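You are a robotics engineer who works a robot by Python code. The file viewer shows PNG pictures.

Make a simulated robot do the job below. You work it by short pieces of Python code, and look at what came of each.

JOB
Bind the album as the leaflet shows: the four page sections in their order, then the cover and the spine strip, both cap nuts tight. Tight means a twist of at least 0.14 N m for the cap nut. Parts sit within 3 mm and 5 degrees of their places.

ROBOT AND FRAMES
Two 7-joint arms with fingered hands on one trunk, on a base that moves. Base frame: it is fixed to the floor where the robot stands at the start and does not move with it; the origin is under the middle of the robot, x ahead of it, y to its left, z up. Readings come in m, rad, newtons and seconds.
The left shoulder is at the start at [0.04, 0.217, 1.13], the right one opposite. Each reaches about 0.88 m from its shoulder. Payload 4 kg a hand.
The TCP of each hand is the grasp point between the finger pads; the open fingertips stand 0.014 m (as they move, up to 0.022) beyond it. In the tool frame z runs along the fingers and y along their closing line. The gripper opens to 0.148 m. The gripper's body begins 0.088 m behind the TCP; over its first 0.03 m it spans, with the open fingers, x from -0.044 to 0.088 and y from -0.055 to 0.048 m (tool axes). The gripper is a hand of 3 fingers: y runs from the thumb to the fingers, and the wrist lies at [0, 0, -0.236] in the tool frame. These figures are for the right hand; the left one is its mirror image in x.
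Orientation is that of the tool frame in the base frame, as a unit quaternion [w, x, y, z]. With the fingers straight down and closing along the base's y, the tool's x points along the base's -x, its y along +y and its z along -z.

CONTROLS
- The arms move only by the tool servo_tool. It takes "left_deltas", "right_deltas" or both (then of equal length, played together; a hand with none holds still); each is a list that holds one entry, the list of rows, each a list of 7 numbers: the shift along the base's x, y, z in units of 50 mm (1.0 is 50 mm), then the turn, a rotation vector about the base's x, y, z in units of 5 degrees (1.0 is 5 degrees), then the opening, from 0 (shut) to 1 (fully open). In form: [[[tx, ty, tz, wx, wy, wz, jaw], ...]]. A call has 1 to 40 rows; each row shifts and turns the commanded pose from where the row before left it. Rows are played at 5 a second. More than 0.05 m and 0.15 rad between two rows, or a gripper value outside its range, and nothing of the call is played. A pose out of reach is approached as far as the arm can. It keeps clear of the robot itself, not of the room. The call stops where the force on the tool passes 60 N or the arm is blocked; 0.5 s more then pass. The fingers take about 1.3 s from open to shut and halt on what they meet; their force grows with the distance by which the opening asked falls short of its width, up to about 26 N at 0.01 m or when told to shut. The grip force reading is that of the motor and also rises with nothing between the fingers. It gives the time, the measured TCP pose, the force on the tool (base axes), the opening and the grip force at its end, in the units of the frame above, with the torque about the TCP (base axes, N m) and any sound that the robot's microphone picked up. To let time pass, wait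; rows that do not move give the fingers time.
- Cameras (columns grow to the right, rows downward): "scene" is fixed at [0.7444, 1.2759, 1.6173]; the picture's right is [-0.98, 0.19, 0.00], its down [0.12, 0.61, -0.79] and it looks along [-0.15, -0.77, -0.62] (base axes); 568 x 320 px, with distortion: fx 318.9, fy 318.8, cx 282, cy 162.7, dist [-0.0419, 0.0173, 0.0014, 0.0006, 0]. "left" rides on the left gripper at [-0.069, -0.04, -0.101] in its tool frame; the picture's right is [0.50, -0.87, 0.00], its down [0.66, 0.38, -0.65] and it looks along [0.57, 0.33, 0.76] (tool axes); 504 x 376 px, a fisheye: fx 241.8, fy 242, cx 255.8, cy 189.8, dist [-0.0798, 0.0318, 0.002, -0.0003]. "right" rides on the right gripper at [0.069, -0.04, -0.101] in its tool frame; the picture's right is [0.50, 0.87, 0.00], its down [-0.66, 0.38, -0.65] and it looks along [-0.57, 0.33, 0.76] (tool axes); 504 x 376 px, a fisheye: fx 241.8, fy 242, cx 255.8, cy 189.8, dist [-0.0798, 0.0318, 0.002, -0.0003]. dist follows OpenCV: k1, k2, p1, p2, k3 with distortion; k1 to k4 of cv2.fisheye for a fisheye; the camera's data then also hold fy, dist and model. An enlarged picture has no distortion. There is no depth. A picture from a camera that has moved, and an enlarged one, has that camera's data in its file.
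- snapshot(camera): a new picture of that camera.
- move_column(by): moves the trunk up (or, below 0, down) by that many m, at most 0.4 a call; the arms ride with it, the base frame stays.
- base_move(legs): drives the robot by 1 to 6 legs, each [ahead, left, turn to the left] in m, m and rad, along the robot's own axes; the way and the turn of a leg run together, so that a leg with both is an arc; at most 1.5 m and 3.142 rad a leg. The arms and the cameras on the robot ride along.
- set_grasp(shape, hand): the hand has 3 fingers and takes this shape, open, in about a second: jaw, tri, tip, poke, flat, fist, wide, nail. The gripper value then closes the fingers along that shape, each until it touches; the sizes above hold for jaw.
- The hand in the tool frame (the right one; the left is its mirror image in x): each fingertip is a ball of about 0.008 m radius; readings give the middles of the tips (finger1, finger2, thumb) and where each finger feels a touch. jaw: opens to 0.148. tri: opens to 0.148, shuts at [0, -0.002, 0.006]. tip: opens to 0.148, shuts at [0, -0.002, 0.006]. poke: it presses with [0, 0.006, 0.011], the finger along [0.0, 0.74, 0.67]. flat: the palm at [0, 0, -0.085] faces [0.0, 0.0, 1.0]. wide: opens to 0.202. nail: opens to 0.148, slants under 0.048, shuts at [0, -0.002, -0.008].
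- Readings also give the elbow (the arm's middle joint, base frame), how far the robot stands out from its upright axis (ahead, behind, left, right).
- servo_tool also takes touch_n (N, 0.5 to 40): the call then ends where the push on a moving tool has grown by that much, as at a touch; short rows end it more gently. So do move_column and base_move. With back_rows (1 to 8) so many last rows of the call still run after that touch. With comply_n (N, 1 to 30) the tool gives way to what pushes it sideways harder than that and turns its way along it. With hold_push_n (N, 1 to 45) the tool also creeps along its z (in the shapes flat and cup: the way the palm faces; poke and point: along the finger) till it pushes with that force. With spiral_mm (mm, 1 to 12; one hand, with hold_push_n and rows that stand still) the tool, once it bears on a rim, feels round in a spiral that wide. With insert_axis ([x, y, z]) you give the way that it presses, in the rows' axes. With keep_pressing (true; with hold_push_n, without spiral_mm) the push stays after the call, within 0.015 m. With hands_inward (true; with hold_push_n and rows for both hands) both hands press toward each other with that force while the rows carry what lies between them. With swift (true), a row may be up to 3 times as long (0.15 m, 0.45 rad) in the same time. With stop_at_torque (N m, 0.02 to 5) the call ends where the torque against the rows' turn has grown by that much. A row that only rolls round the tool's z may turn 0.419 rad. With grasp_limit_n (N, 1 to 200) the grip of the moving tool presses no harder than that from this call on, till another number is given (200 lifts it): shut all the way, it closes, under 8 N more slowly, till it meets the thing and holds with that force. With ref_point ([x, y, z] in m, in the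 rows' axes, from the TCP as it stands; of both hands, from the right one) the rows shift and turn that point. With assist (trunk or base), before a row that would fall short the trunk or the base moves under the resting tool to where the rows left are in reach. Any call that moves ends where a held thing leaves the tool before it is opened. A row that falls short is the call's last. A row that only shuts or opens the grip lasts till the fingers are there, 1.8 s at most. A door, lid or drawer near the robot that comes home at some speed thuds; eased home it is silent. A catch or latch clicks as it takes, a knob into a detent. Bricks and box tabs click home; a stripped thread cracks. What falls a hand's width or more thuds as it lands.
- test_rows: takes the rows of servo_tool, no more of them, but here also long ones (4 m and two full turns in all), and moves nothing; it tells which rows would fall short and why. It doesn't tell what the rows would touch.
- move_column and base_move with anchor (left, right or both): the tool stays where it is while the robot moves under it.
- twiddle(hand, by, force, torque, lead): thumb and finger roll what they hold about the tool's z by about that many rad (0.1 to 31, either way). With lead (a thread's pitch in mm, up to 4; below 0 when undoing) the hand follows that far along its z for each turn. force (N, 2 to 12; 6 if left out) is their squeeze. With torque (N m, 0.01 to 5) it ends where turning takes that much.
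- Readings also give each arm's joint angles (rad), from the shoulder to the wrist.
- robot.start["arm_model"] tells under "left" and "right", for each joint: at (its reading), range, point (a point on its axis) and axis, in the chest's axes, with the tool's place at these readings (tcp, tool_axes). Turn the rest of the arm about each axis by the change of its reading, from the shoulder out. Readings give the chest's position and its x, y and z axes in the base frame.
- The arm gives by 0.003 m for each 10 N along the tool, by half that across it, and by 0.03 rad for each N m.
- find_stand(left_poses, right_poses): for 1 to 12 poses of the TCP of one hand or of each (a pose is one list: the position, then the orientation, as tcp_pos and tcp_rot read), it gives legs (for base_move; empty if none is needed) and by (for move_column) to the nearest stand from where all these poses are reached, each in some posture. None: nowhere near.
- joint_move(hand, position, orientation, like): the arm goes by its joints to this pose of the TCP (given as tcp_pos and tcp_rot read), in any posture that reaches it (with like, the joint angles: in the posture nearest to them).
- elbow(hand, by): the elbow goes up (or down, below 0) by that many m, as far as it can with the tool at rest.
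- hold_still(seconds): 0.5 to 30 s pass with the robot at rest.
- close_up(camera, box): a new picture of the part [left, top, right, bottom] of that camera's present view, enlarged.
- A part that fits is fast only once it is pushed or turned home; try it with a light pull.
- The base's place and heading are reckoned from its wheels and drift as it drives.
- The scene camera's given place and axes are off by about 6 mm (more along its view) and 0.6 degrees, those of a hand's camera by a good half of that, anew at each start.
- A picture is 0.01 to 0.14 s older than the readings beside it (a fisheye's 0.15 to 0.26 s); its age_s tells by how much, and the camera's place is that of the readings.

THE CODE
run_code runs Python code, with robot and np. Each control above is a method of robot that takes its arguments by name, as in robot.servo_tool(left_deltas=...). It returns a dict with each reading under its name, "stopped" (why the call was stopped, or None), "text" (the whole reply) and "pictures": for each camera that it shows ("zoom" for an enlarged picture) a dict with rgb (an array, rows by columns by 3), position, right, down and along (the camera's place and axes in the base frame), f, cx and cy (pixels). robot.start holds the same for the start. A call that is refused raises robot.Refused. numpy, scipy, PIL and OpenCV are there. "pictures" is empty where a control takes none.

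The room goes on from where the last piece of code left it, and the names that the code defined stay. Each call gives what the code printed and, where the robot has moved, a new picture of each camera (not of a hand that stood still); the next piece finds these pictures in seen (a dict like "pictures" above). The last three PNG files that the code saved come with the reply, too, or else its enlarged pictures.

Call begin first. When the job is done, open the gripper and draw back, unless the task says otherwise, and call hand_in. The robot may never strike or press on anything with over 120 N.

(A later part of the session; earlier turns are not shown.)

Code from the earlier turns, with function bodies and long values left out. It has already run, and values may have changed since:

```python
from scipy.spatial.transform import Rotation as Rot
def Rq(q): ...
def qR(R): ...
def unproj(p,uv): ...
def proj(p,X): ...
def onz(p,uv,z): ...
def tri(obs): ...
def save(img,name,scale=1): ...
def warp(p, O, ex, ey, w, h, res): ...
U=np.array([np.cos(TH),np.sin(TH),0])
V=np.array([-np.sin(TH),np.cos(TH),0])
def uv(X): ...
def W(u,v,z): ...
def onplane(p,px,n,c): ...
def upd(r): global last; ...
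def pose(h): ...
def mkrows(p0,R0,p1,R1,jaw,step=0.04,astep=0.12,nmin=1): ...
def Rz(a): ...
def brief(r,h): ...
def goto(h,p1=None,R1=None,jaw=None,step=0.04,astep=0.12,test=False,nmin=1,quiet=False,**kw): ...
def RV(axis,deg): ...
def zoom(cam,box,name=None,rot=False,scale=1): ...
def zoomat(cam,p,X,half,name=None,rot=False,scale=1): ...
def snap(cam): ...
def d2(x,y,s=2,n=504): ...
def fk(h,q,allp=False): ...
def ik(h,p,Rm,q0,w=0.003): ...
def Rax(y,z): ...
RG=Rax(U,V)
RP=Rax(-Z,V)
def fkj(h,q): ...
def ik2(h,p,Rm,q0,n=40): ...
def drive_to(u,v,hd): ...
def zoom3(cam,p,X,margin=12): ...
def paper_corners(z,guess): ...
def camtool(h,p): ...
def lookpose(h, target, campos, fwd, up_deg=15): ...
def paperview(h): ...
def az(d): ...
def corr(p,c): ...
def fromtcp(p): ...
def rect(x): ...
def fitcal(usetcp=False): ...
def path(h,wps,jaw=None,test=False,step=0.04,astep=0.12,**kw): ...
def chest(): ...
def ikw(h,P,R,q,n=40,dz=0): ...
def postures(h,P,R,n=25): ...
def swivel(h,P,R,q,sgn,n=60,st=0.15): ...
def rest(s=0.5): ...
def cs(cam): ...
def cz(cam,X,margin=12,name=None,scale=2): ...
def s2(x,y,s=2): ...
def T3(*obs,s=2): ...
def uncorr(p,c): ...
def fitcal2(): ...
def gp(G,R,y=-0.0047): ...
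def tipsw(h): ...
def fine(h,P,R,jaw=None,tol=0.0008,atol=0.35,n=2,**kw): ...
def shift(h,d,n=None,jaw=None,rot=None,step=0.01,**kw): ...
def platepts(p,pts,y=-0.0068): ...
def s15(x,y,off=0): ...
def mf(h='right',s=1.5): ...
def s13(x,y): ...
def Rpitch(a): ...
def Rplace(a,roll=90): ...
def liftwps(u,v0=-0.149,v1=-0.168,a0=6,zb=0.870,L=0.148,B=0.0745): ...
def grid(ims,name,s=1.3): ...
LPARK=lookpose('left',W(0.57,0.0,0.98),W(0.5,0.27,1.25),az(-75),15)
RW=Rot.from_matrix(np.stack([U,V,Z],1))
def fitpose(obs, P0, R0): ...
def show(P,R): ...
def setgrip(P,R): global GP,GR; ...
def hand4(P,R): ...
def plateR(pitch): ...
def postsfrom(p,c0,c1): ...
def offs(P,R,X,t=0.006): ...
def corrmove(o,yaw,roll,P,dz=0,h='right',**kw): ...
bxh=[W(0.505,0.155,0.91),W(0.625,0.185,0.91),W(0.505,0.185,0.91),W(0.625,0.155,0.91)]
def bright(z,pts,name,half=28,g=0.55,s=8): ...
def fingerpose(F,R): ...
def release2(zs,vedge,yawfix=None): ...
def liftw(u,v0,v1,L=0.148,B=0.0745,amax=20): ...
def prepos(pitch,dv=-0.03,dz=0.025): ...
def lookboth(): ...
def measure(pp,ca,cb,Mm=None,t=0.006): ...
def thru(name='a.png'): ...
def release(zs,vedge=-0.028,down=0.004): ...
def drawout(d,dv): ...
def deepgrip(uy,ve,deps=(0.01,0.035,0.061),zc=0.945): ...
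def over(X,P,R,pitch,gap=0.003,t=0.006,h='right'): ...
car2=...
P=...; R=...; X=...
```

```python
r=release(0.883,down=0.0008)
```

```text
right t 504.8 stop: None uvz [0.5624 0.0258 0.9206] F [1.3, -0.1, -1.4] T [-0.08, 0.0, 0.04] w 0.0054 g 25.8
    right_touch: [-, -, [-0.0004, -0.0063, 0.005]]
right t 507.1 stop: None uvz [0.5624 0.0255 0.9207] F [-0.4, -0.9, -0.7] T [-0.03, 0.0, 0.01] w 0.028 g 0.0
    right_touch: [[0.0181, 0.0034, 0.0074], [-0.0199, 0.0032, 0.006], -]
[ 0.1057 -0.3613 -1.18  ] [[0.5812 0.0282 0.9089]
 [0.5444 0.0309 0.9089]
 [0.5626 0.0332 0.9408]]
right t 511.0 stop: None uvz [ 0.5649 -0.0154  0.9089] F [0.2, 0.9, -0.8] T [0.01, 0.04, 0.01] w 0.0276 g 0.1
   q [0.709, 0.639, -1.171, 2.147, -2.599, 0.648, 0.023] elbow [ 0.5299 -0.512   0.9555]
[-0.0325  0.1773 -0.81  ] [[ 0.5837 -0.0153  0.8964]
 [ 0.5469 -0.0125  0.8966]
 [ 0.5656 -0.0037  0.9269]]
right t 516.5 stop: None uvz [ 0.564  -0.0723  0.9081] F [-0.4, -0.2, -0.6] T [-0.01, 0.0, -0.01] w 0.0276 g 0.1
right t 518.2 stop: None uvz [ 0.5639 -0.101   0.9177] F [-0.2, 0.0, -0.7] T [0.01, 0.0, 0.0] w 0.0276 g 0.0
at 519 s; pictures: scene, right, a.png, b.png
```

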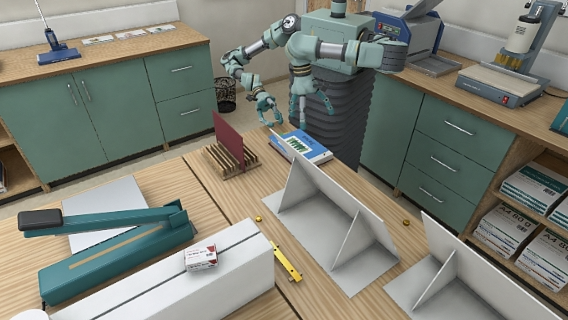

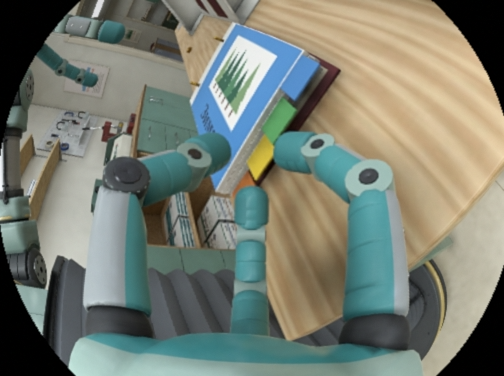

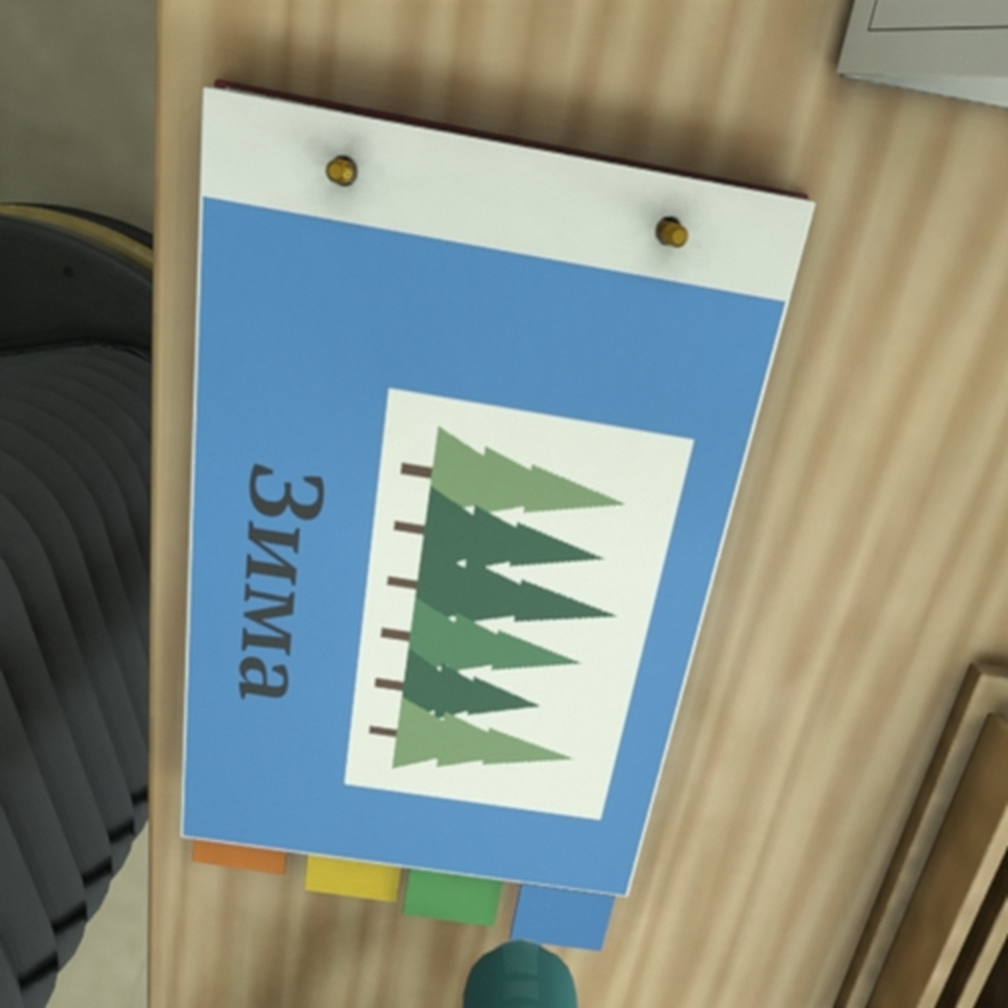

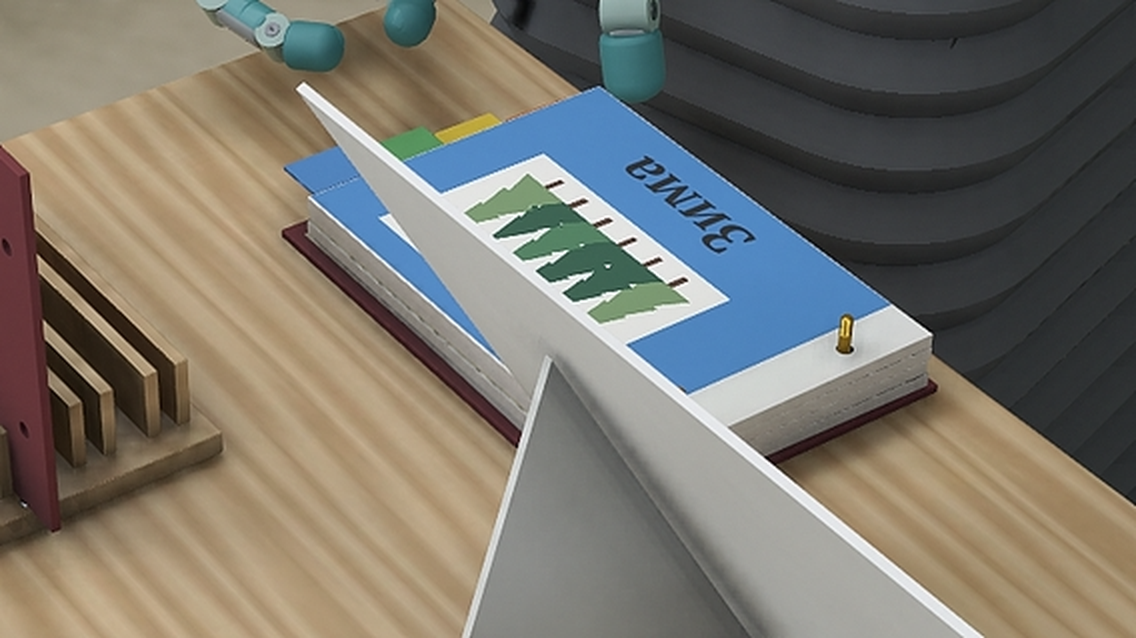

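```python
r=path('left',[LPARK])
r=path('right',[(W(0.6,-0.2,0.98),Rplace(10,70)),(W(0.74,-0.24,0.98),Rplace(0,15)),(gp(W(0.816,-0.195,0.948),RG,-0.005),RG)],jaw=0.17,step=0.025,astep=0.1)
fine('right',gp(W(0.816,-0.175,0.948),RG,-0.005),RG); print(uv(tipsw('right')))
zb=cz('right',[W(0.80,-0.16,0.87),W(0.83,-0.16,0.98),W(0.815,-0.152,1.03),W(0.82,-0.13,0.87)],8,'b.png')
za=cz('left',[W(0.815,-0.19,0.87),W(0.815,0.08,0.87),W(0.815,-0.19,1.03),W(0.815,0.0,1.03)],8,'a.png')
```

```text
left t 520.5 stop: None uvz [0.5238 0.1658 1.1828] F [-0.4, 0.6, -0.2] T [-0.02, 0.02, -0.02] w 0.1457 g 0.0
   q [1.908, 0.909, -1.333, 1.689, -1.822, 2.21, 0.654] elbow [0.278  0.3501 1.2719]
right t 525.1 stop: None uvz [ 0.821  -0.2014  0.9472] F [0.1, 0.0, -0.5] T [-0.01, 0.0, 0.0] w 0.0249 g 0.1
   q [1.295, 0.754, -1.932, 0.963, -2.311, -1.365, -0.244] elbow [ 0.5967 -0.5258  1.0954]
right at [ 0.8213 -0.1821  0.9476] err mm [ 0.3 -1.1 -0.4] deg [ 0.02  0.11 -0.12] F [0.2, -0.7, 0.1]
[[ 0.8311 -0.1756  0.9654]
 [ 0.831  -0.176   0.9297]
 [ 0.8011 -0.1763  0.9471]]
at 528 s; pictures: scene, right, left, b.png, a.png
```

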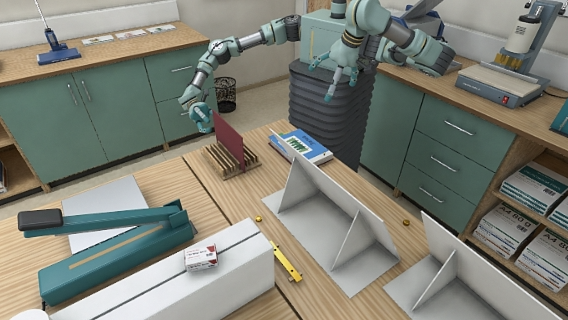

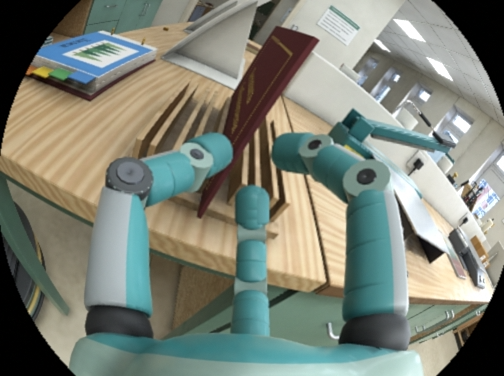

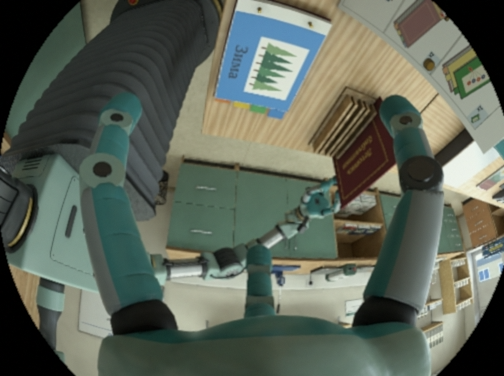

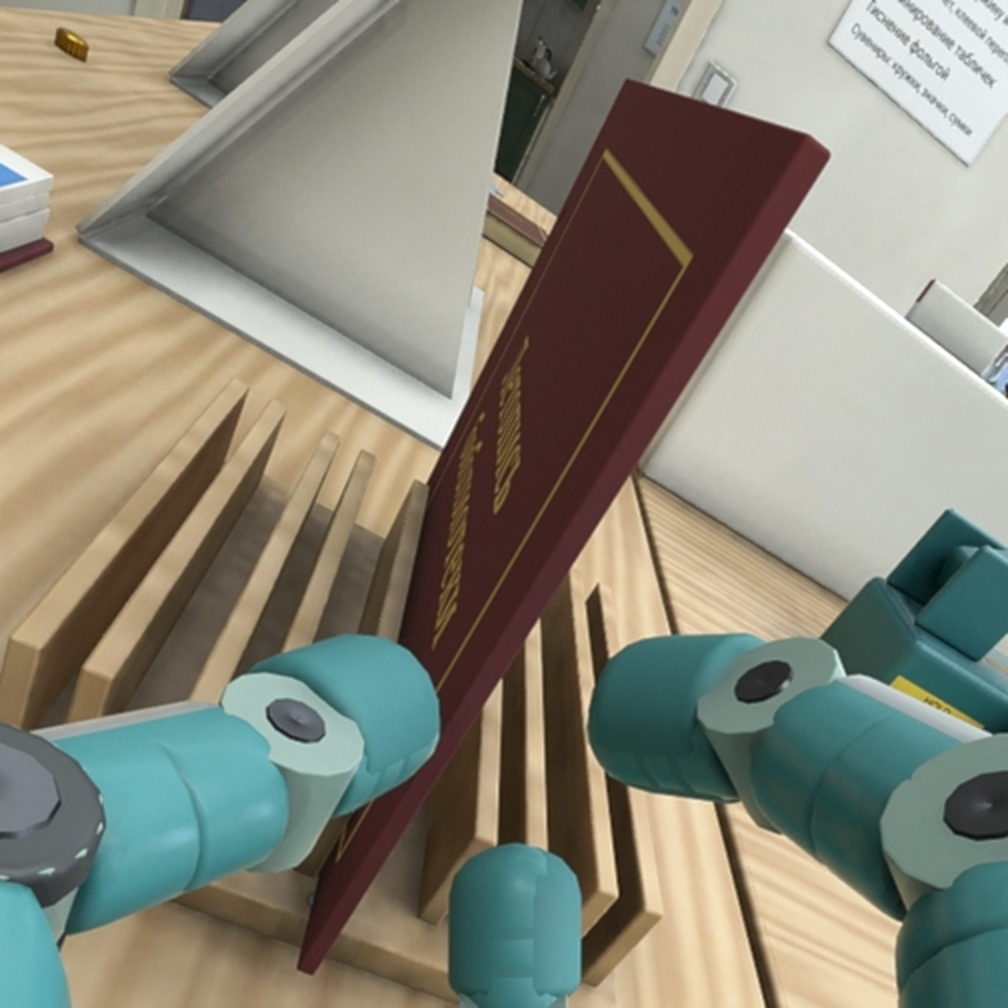

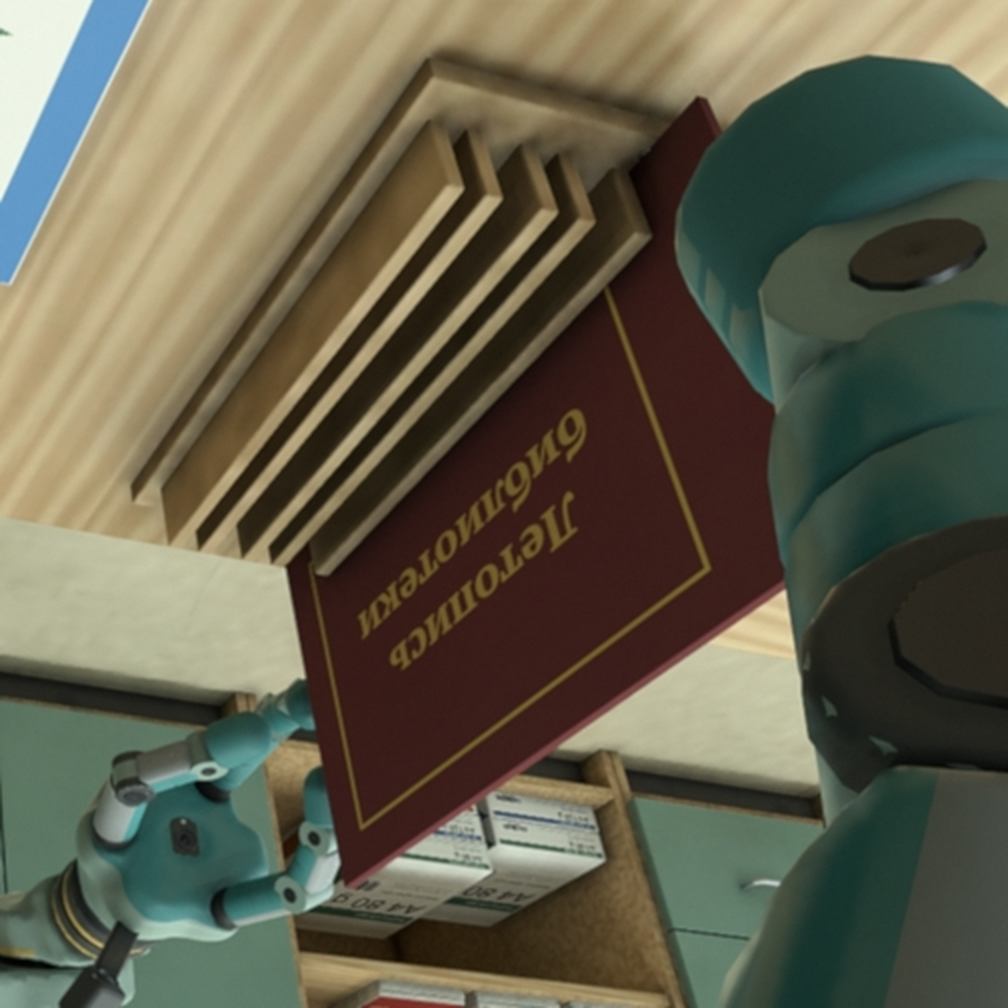

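```python
print(*T3((za,(346,883)),(zb,(806,134))),uv(onplane(zb,[s2(806,134),s2(829,153),s2(299,969),s2(313,975)],V,-0.152)))
r=drawout((-0.0015,0.039,0),0.065)
zb=cz('right',[W(0.80,-0.22,0.87),W(0.83,-0.22,0.98),W(0.815,-0.217,1.03),W(0.82,-0.13,0.87)],8,'b.png')
za=cz('left',[W(0.815,-0.25,0.87),W(0.815,0.02,0.87),W(0.815,-0.25,1.03),W(0.815,0.0,1.03)],8,'a.png')
```

```text
[ 0.8133 -0.1519  1.0245] [0.0003, 0.0003] [[ 0.8131 -0.152   1.0242]
 [ 0.8164 -0.152   1.0243]
 [ 0.8137 -0.152   0.8691]
 [ 0.8169 -0.152   0.8688]]
right t 530.6 stop: None uvz [ 0.8188 -0.1408  0.9489] F [0.0, 0.6, -0.3] T [-0.04, 0.0, 0.0] w 0.0249 g 0.1
[[ 0.8288 -0.1343  0.9666]
 [ 0.8287 -0.1347  0.9309]
 [ 0.7987 -0.1349  0.9484]]
right t 533.4 stop: None uvz [ 0.8195 -0.1432  0.9498] F [-0.2, 0.2, 0.4] T [0.0, -0.03, 0.0] w 0.0048 g 7.8
    right_touch: [[0.003, 0.0011, 0.0051], [-0.0022, 0.0014, 0.0051], [0.0003, -0.0047, 0.006]]
right t 536.6 stop: None uvz [ 0.8197 -0.209   0.9487] F [0.2, 0.5, 0.7] T [-0.02, 0.0, 0.0] w 0.0047 g 7.6
    right_touch: [-, -, [0.0007, -0.0057, 0.0055]]
[-0.1472 -0.089   0.18  ]
right t 539.7 stop: None uvz [ 0.8197 -0.209   0.9489] F [0.6, 0.5, 0.7] T [-0.03, 0.01, -0.01] w 0.0249 g 0.1
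[[ 0.8293 -0.2041  0.9678]
 [ 0.8296 -0.2027  0.9322]
 [ 0.7986 -0.2028  0.9492]]
at 540 s; pictures: scene, right, b.png, a.png
```

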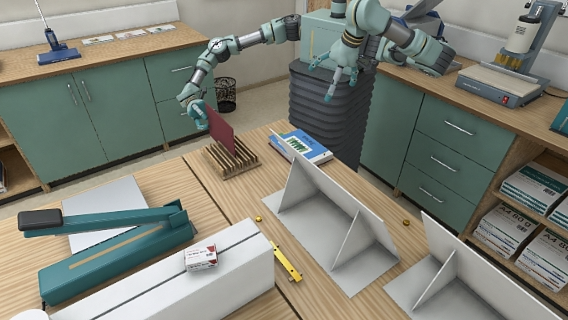

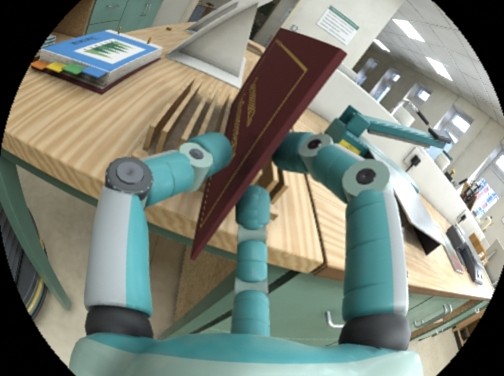

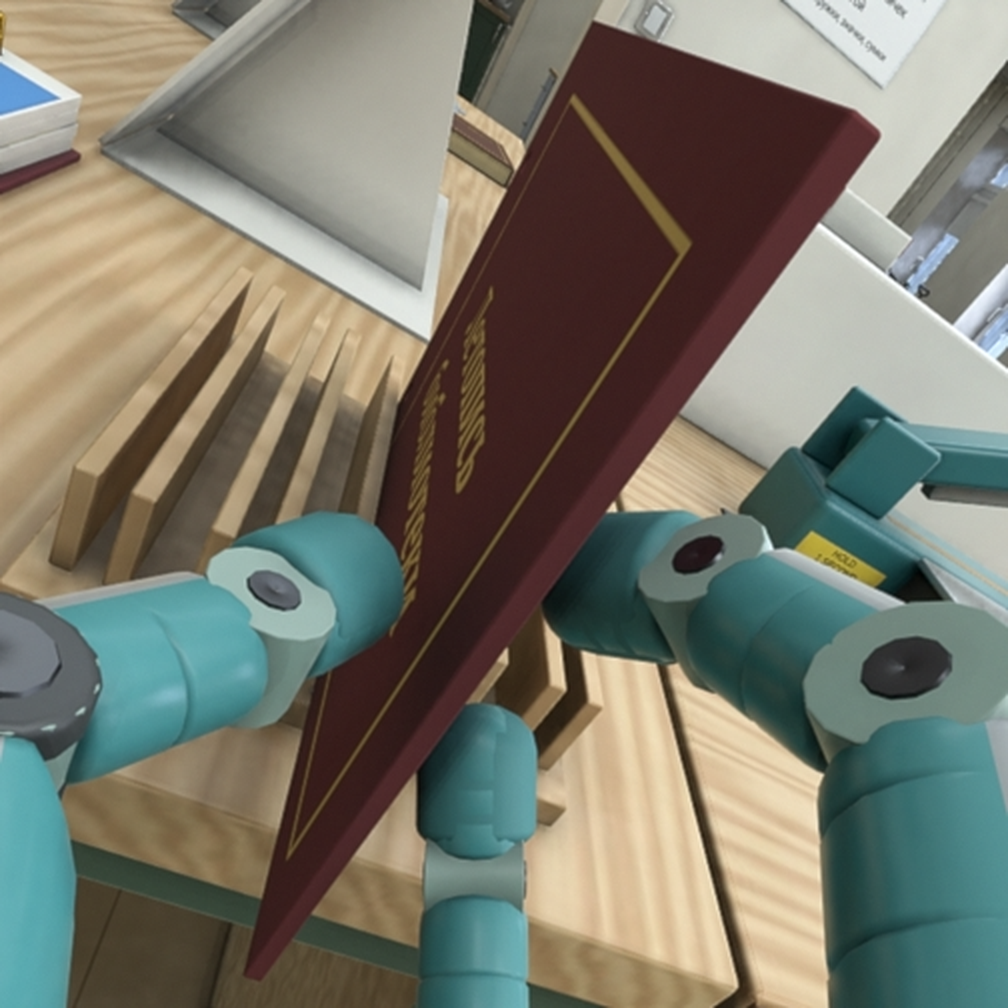

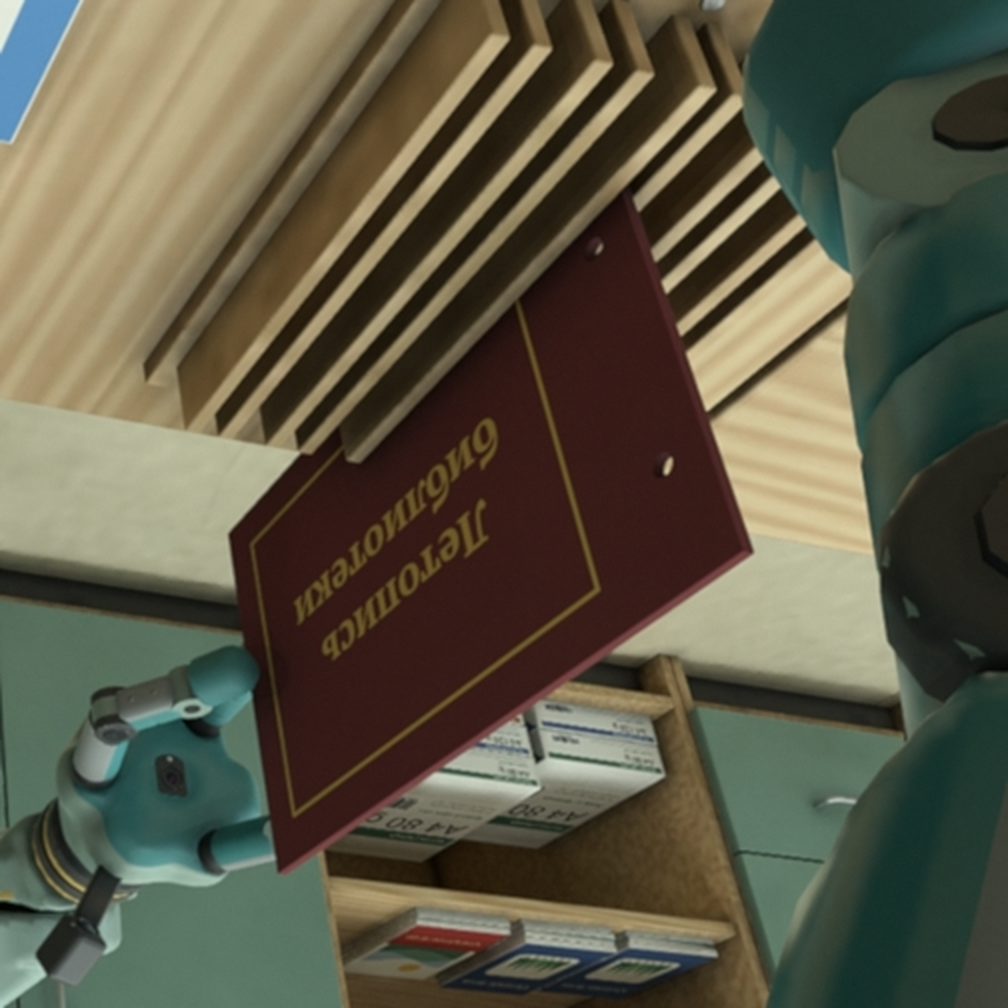

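```python
X_,e=T3((za,(278,871)),(zb,(853,109))); print(X_,e,T3((za,(229,536)),(zb,(244,973))),T3((za,(742,547)),(zb,(594,21))))
print(uv(onplane(za,[s2(664,465),s2(595,247),s2(742,547),s2(278,871)],U,X_[0])))
uy=X_[0]+0.0016; ve=X_[1]
if abs(uy-0.815)<0.004 and abs(ve+0.217)<0.008:
    r=deepgrip(uy,ve,(0.045,0.07),zc=0.947)
    i1=cs('right'); save(i1['rgb'],'a.png')
    if not r['stopped']: r=path('right',liftw(uy,ve+0.07,-0.16,L=0.158,B=0.0772),step=0.005,astep=0.03,touch_n=6)
    if not r['stopped']: r=path('right',[(gp(W(uy,-0.165,1.07),Rpitch(20),-0.005),Rpitch(20))],step=0.005,touch_n=5)
    print(mf())
```

```text
[ 0.8134 -0.2188  1.0253] [0.0005, 0.0005] (array([ 0.8134, -0.2181,  0.8721]), [0.0004, 0.0004]) (array([0.8134, 0.0094, 1.0249]), [0.0009, 0.0009])
[[ 0.8134 -0.0054  0.9873]
 [ 0.8134 -0.0052  0.906 ]
 [ 0.8134  0.0091  1.0238]
 [ 0.8134 -0.2189  1.0247]]
right t 542.2 stop: None uvz [ 0.8186 -0.1786  0.9477] F [0.6, 0.2, -0.1] T [-0.01, 0.01, 0.02] w 0.0251 g 0.0
right t 544.4 stop: None uvz [ 0.821  -0.1559  0.9464] F [-0.1, 0.5, 0.3] T [0.03, -0.03, 0.04] w 0.0251 g 0.2
right at [ 0.8187 -0.1551  0.9468] err mm [-0.7 -0.3 -0.2] deg [-0.   -0.29  0.29] F [0.5, 0.3, 0.2]
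[[ 0.8281 -0.1501  0.9657]
 [ 0.8287 -0.1487  0.9302]
 [ 0.7976 -0.1491  0.9469]]
right t 548.3 stop: None uvz [ 0.8186 -0.1545  0.9468] F [0.1, -0.1, 1.4] T [0.01, -0.03, 0.02] w 0.0044 g 25.6
    right_touch: [[0.0019, 0.0019, 0.0036], -, [-0.0002, -0.0041, 0.0052]]
[[0.0038, 0.0047, 0.0049], [-0.0058, 0.005, 0.0038], [0.0004, -0.0086, 0.0049]] [0.1733 0.7311 0.26  ]
right t 553.0 stop: None uvz [ 0.8221 -0.1654  0.998 ] F [-1.2, 0.4, -1.2] T [0.03, -0.01, 0.05] w 0.0045 g 26.4
   q [1.717, 0.749, -2.246, 1.26, -2.59, -0.937, -0.127] elbow [ 0.6081 -0.5258  1.2064]
right t 556.6 stop: None uvz [ 0.8183 -0.168   1.0717] F [-0.7, 0.5, -0.5] T [-0.05, -0.03, -0.03] w 0.0045 g 26.1
   q [1.902, 0.771, -2.302, 1.332, -2.623, -0.942, 0.014] elbow [ 0.5971 -0.5358  1.2551]
   off by [-0.0017  0.0027 -0.0004] 0.1 deg
[ 0.0013 -0.0223 -1.1   ]
at 558 s; pictures: scene, right, a.png
```

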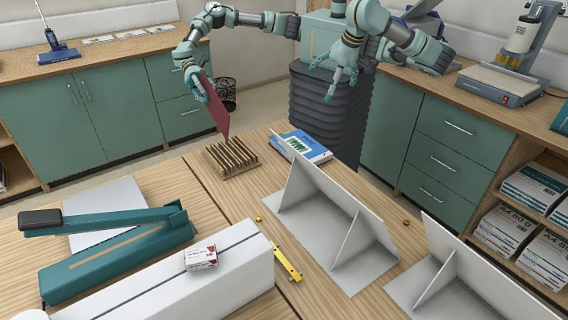

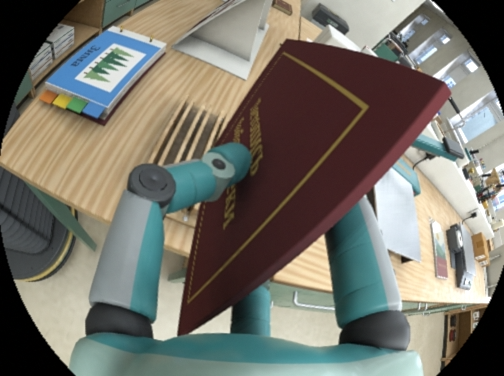

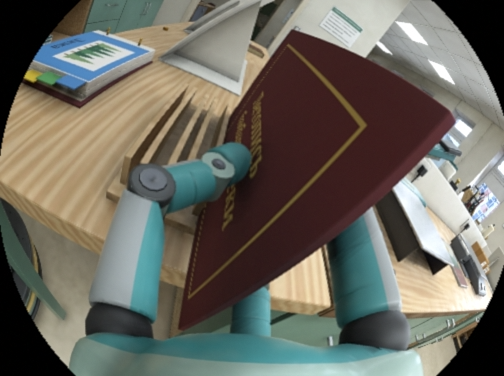

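```python
r=path('right',car2,step=0.012,astep=0.05); print(mf())
GP=np.array([-0.008,-0.001,0.150]); GR=Rot.from_rotvec([-2,-3,0],degrees=True)*(RP.inv()*RW)
za,zb=prepos(13,dv=-0.035,dz=0.022)
```

```text
right t 568.0 stop: None uvz [ 0.5658 -0.0506  1.0389] F [-0.4, 0.7, -1.5] T [-0.05, -0.08, 0.0] w 0.0045 g 25.9
   q [1.388, 0.836, -1.581, 2.318, -2.445, 0.443, 0.494] elbow [ 0.593  -0.5524  1.1325]
[ 0.2241 -0.2381 -1.11  ]
right t 573.8 stop: None uvz [ 0.5663 -0.0138  0.9517] F [0.1, 0.7, -1.2] T [-0.06, -0.01, -0.01] w 0.0045 g 26.2
   q [0.824, 0.698, -1.285, 2.149, -2.62, 0.372, 0.262] elbow [ 0.5474 -0.5263  0.9877]
left t 575.5 stop: None uvz [0.5708 0.1225 1.049 ] F [0.4, 0.1, -0.9] T [-0.04, 0.05, 0.0] w 0.1457 g 0.0
   q [1.871, 0.539, -1.684, 1.805, -2.211, 2.22, 0.843] elbow [0.3905 0.2735 1.2787]
at 577 s; pictures: scene, right, left, a.png, b.png
```

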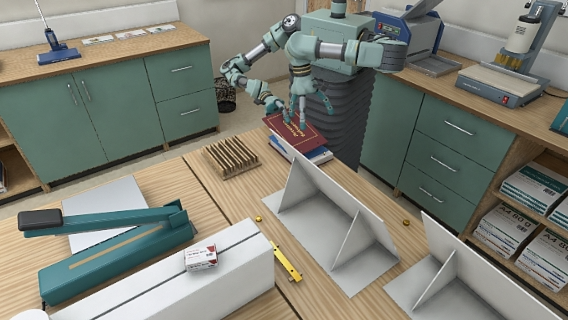

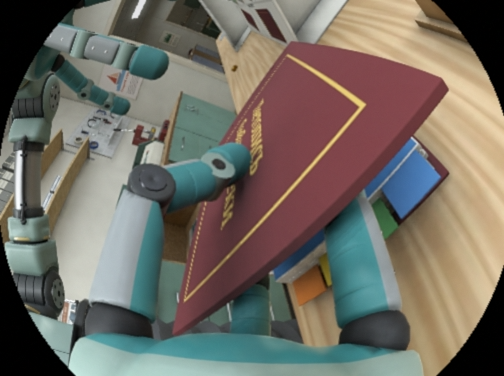

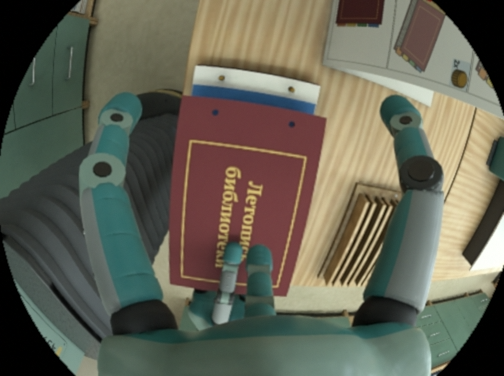

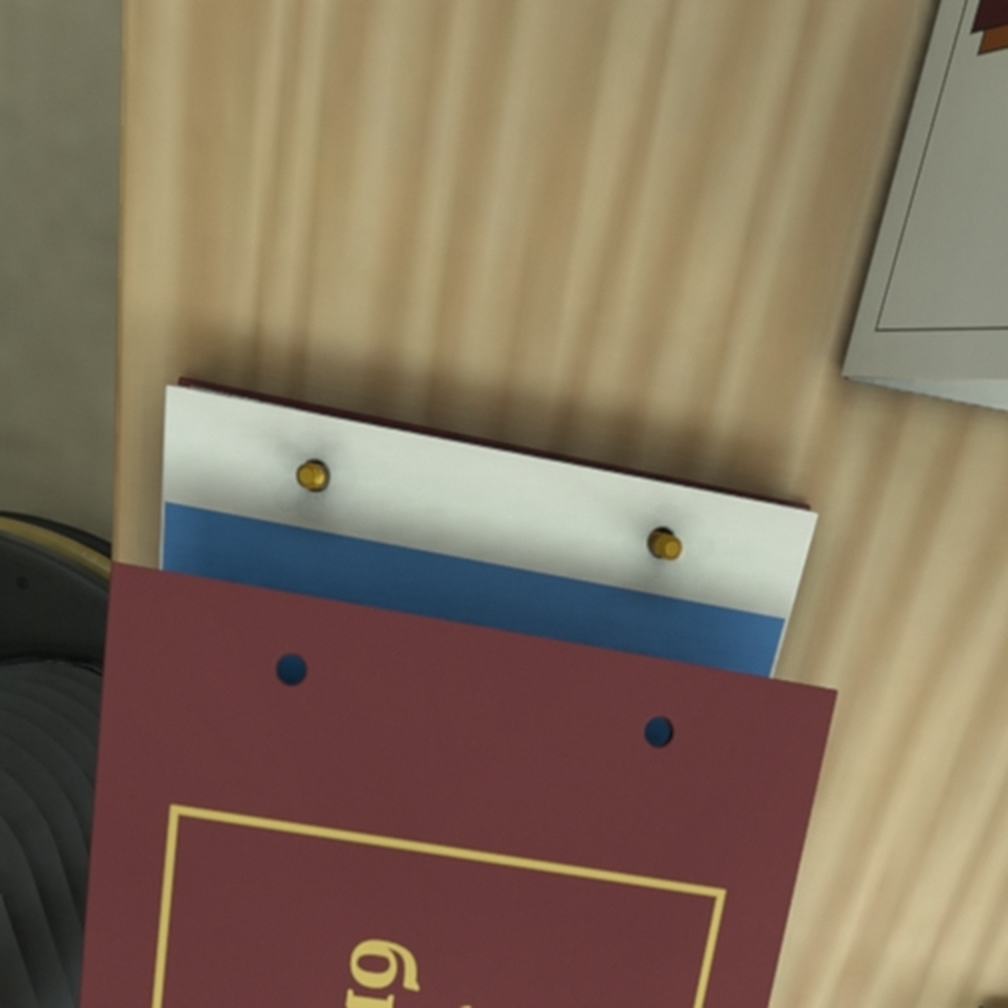

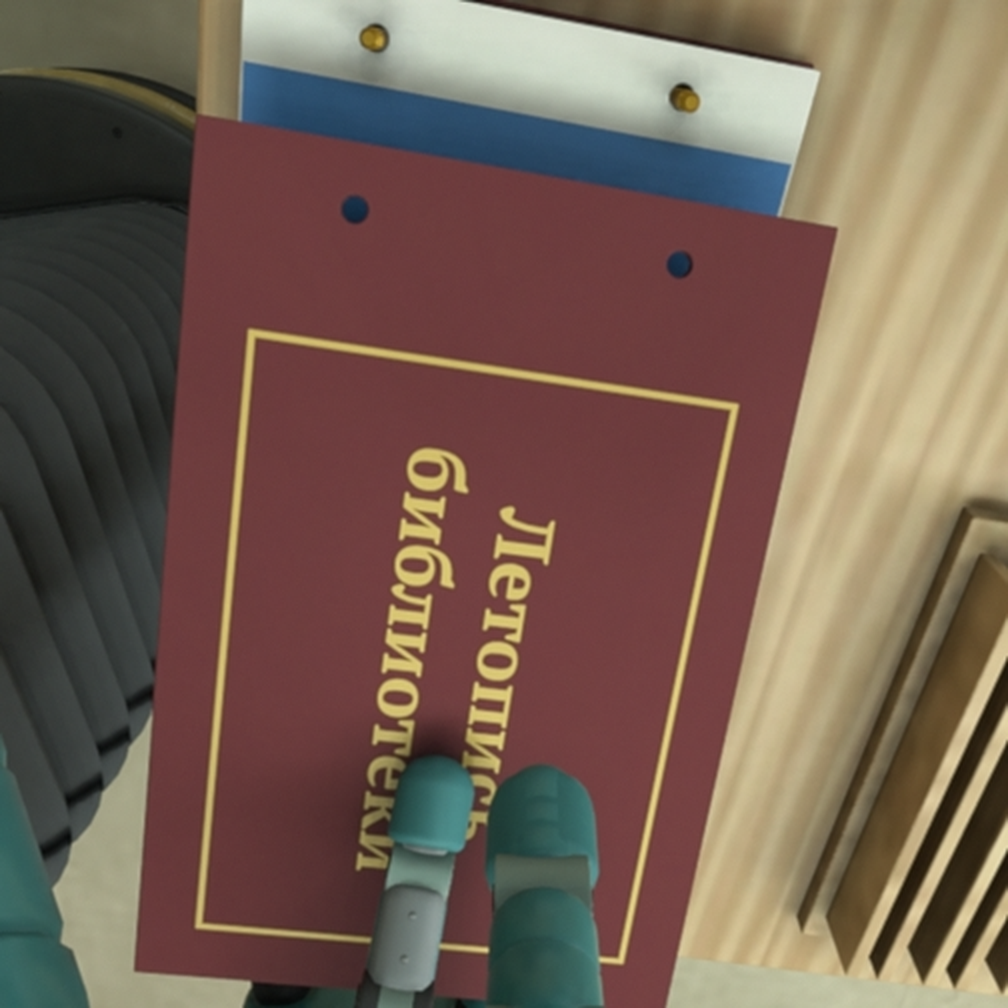

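```python
MC=[(-0.077,0.0148,0),(0.077,0.0148,0),(-0.077,0.0148-0.228,0)]
X,P,R,o,yaw,roll,gap=measure([(309.5,477),(672,548)],[(112,561),(837,691),(290.5,669),(659.5,731.5)],[(135,970)],MC,0.0033)
print(proj(seen['left'],P+R.apply([0.077,0.0148-0.228,0])),proj(cs('left'),P+R.apply([0.077,0.0148-0.228,0])))
```

```text
posts [[0.5214, 0.1671, 0.9011], [0.6014, 0.1677, 0.9011]]
holes mid [0.5649 0.1317 0.9246] yaw,pitch,roll [  1.28 -12.44   3.28]
[ 0.14 -0.09 -0.06 -0.06 -0.24 -0.03  0.1   0.17  0.06  0.02]
in tool [-0.0097 -0.0001  0.1496] [-1.3 -3.9  3.2]
need [-3.4 36.2  0. ] yaw -0.1 far side high by -3.2 gap mm 20.2
[[285.0941 297.5969]] [[286.1527 295.8144]]
at 577 s; pictures: none, as the robot has not moved
```

```python
r=over(X,P,R,13.5,t=0.0033); zt=cz('left',bxh,2); bright(zt,X,'a.png',g=0.45)
```

```text
move [ -5.4  36.7 -14.6] [-1.01 -3.21 -0.07]
right t 579.0 stop: None uvz [0.5619 0.0205 0.9404] F [0.1, 0.1, -1.3] T [-0.03, -0.03, 0.02] w 0.0045 g 26.4
    right_touch: [-, -, [-0.0005, -0.0038, 0.0042]]
at 580 s; pictures: scene, right, a.png
```

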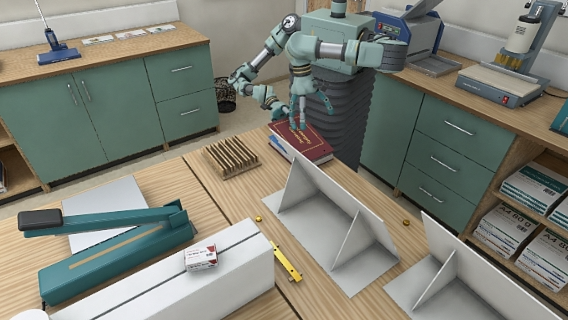

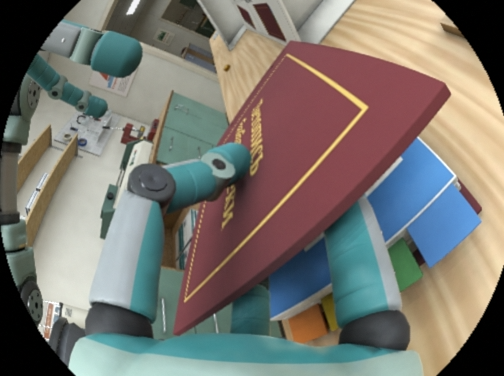

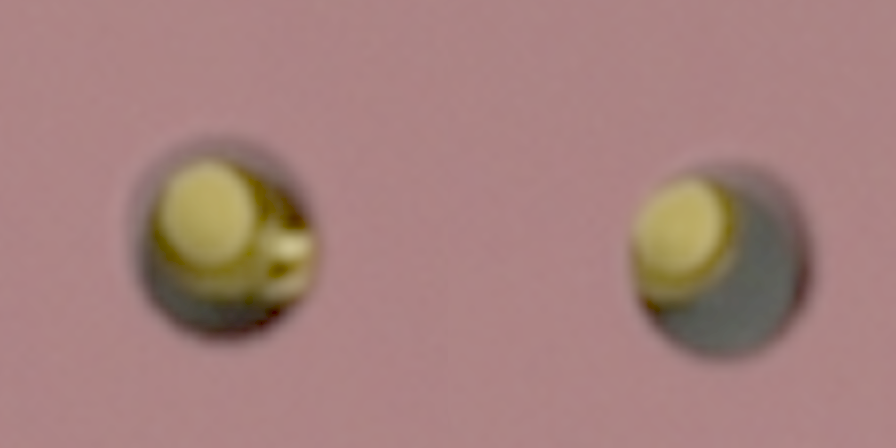

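```python
def thru2(name):
    z=cz('left',bxh,2); bright(z,X,name,g=0.5); return z
r=shift('right',W(-0.001,0.001,-0.0005),n=3,touch_n=2); rest(); zt=thru2('a.png')
r=shift('right',W(0,0,-0.007),n=6,touch_n=2); print(mf()); zt=thru2('b.png')
```

```text
right t 580.8 stop: None uvz [0.5624 0.0229 0.9397] F [-0.2, 0.0, -1.2] T [-0.08, 0.01, 0.01] w 0.0045 g 25.6
    right_touch: [-, -, [0.0006, -0.0038, 0.0057]]
right t 583.3 stop: None uvz [0.5625 0.0222 0.9317] F [-0.3, -0.8, -0.3] T [-0.06, -0.01, 0.0] w 0.0045 g 26.1
    right_touch: [-, -, [0.0001, -0.0043, 0.0052]]
[-0.0193 -0.5252 -0.87  ]
at 585 s; pictures: scene, right, a.png, b.png
```

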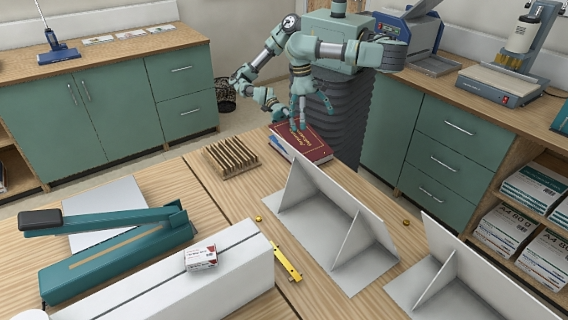

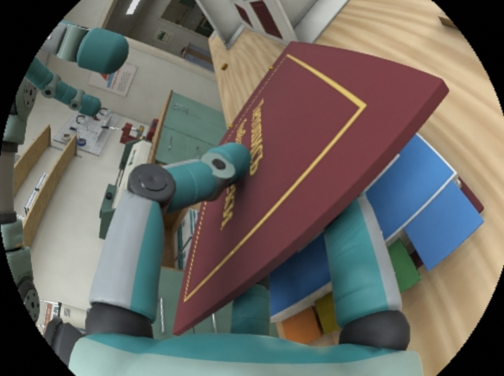

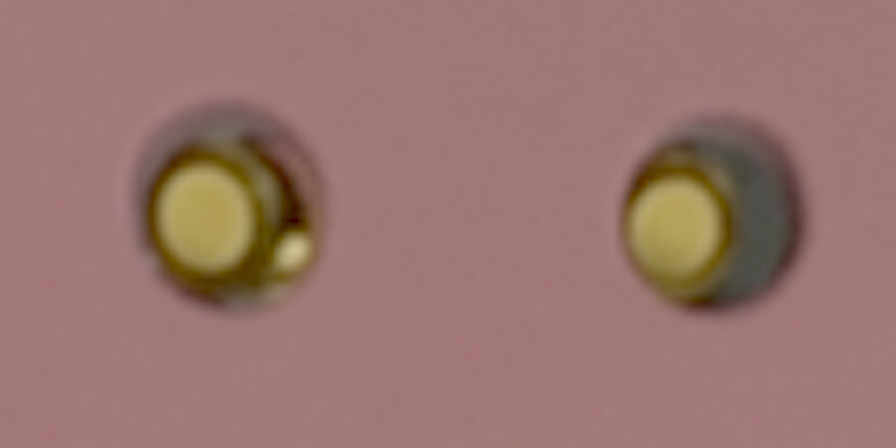

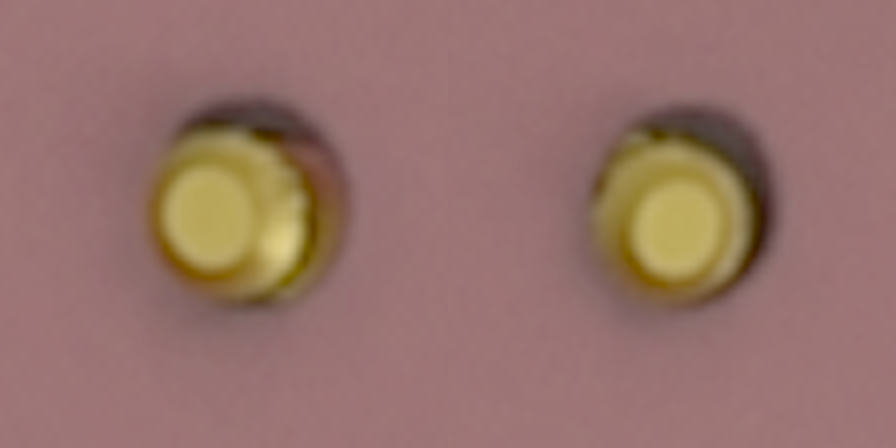

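```python
r=shift('right',W(-0.0006,-0.0005,0),n=1)
r=release(0.889,vedge=-0.043,down=0.002)
```

```text
right t 585.5 stop: None uvz [0.561  0.0219 0.9317] F [-0.6, 1.2, -1.0] T [-0.06, -0.04, 0.02] w 0.0045 g 26.3
    right_touch: [-, -, [-0.0008, -0.0039, 0.005]]
right t 586.8 stop: None uvz [0.5614 0.0224 0.9291] F [-0.7, 0.9, -1.1] T [-0.04, -0.03, 0.01] w 0.0045 g 25.3
    right_touch: [-, -, [-0.0009, -0.0042, 0.0046]]
right t 589.1 stop: None uvz [0.5606 0.0206 0.9291] F [0.5, 0.7, -0.6] T [-0.03, 0.03, -0.02] w 0.0263 g 0.0
    right_touch: [[0.0195, 0.0039, 0.0073], -, -]
[ 0.3332 -0.187  -0.79  ] [[0.5787 0.0219 0.9191]
 [0.5425 0.0259 0.9168]
 [0.5594 0.0312 0.9483]]
right t 593.4 stop: None uvz [ 0.5611 -0.0286  0.9153] F [0.4, 0.7, 0.2] T [0.0, 0.01, -0.03] w 0.0269 g 0.0
   q [0.747, 0.689, -1.204, 2.164, -2.513, 0.599, 0.017] elbow [ 0.5353 -0.5303  0.9718]
[ 0.0933  0.0143 -0.64  ] [[ 0.5802 -0.0267  0.9026]
 [ 0.5431 -0.0255  0.9033]
 [ 0.5616 -0.0157  0.9329]]
right t 598.9 stop: None uvz [ 0.5617 -0.0825  0.914 ] F [0.1, -0.7, 0.6] T [0.01, -0.02, 0.0] w 0.0271 g 0.0
right t 600.7 stop: None uvz [ 0.5639 -0.1148  0.9262] F [0.2, 0.0, 0.0] T [0.01, 0.02, 0.03] w 0.0271 g 0.0
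at 601 s; pictures: scene, right, a.png, b.png
```

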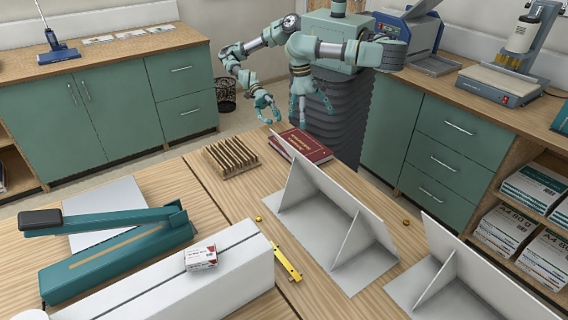

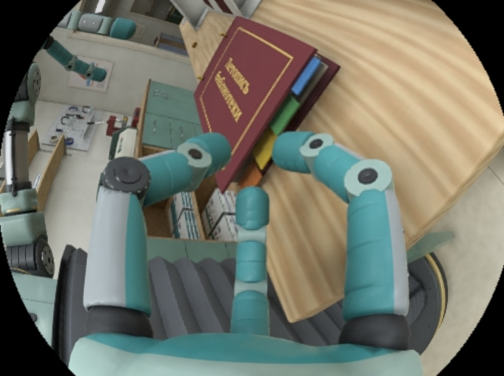

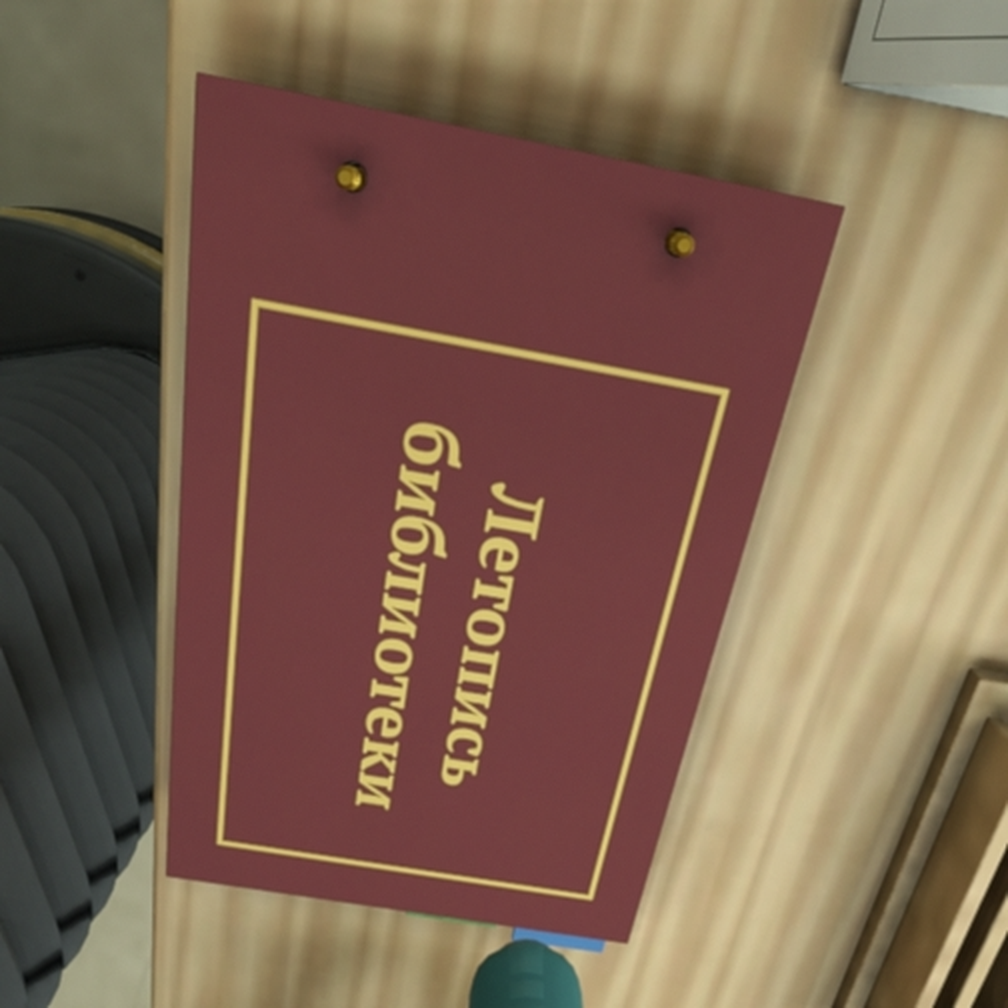

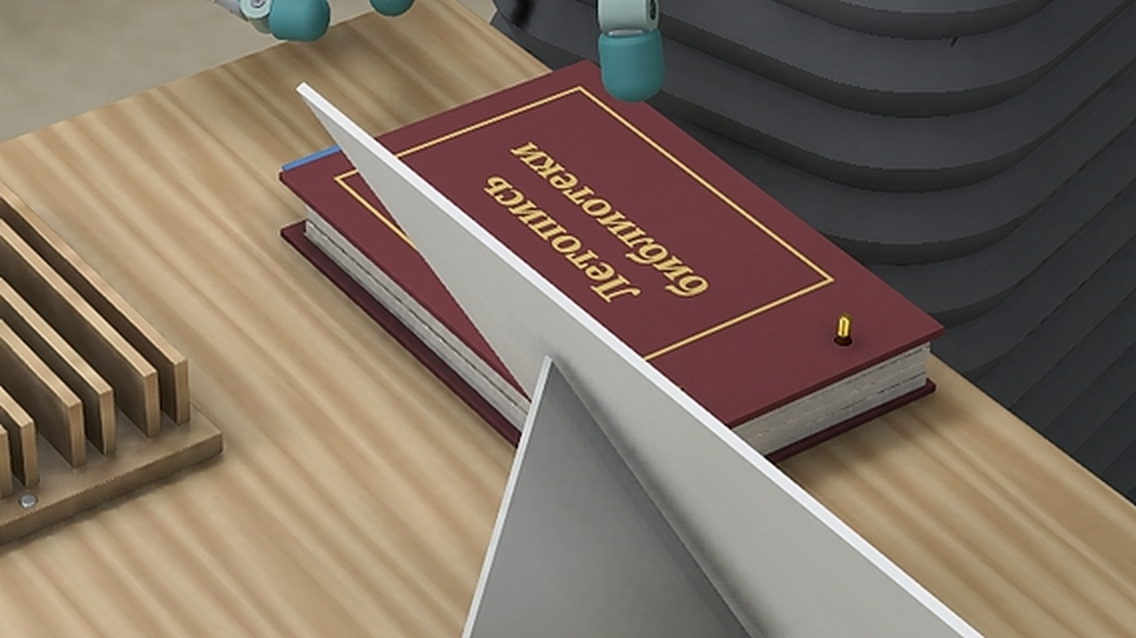

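```python
r=path('left',[LPARK])
r=path('right',[(W(0.6,-0.2,0.98),Rplace(10,70)),(W(0.76,-0.15,1.05),Rplace(10,10))],jaw=0.9,step=0.025,astep=0.1)
tw=[(W(0.83,0.0,1.1),Rz(-10)*Rplace(5,0))]; path('right',tw,test=True)
r=path('right',tw); rest(1)
bxs=[W(0.78,0.25,0.86),W(1.0,0.25,0.86),W(0.78,0.56,0.86),W(1.0,0.56,0.86)]
S1=cz('scene',bxs,8,'a.png'); S2=cz('right',bxs+[W(0.78,0.21,1.13),W(1.0,0.3,1.05)],6,'b.png'); S3=cz('right',[W(0.85,0.26,0.86),W(0.92,0.26,0.86),W(0.85,0.54,0.88),W(0.92,0.54,0.88)],6,'c.png')
```

```text
left t 602.9 stop: None uvz [0.5271 0.1642 1.1833] F [-0.3, 0.3, 1.1] T [-0.03, 0.01, -0.02] w 0.1457 g 0.0
   q [1.916, 0.897, -1.347, 1.672, -1.815, 2.203, 0.649] elbow [0.2782 0.3436 1.2771]
right t 606.9 stop: None uvz [ 0.76   -0.1508  1.0497] F [0.7, -0.2, -0.1] T [0.01, 0.01, 0.01] w 0.1319 g 0.1
   q [1.745, 0.897, -2.14, 1.599, -2.532, -0.749, -0.14] elbow [ 0.5829 -0.5752  1.207 ]
2 every row is in reach
right fingertips at the last pose, as now bent (base frame): [[0.796, 0.347, 1.163], [0.799, 0.336, 1.034], [0.688, 0.316, 1.098]]
right t 608.7 stop: None uvz [0.8295 0.0004 1.0985] F [0.0, -0.3, -0.4] T [0.01, 0.0, 0.01] w 0.1319 g 0.1
   q [1.63, 0.562, -1.876, 1.356, -2.456, -0.41, -0.424] elbow [ 0.629  -0.4545  1.1894]
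at 610 s; pictures: scene, right, left, a.png, b.png, c.png
```

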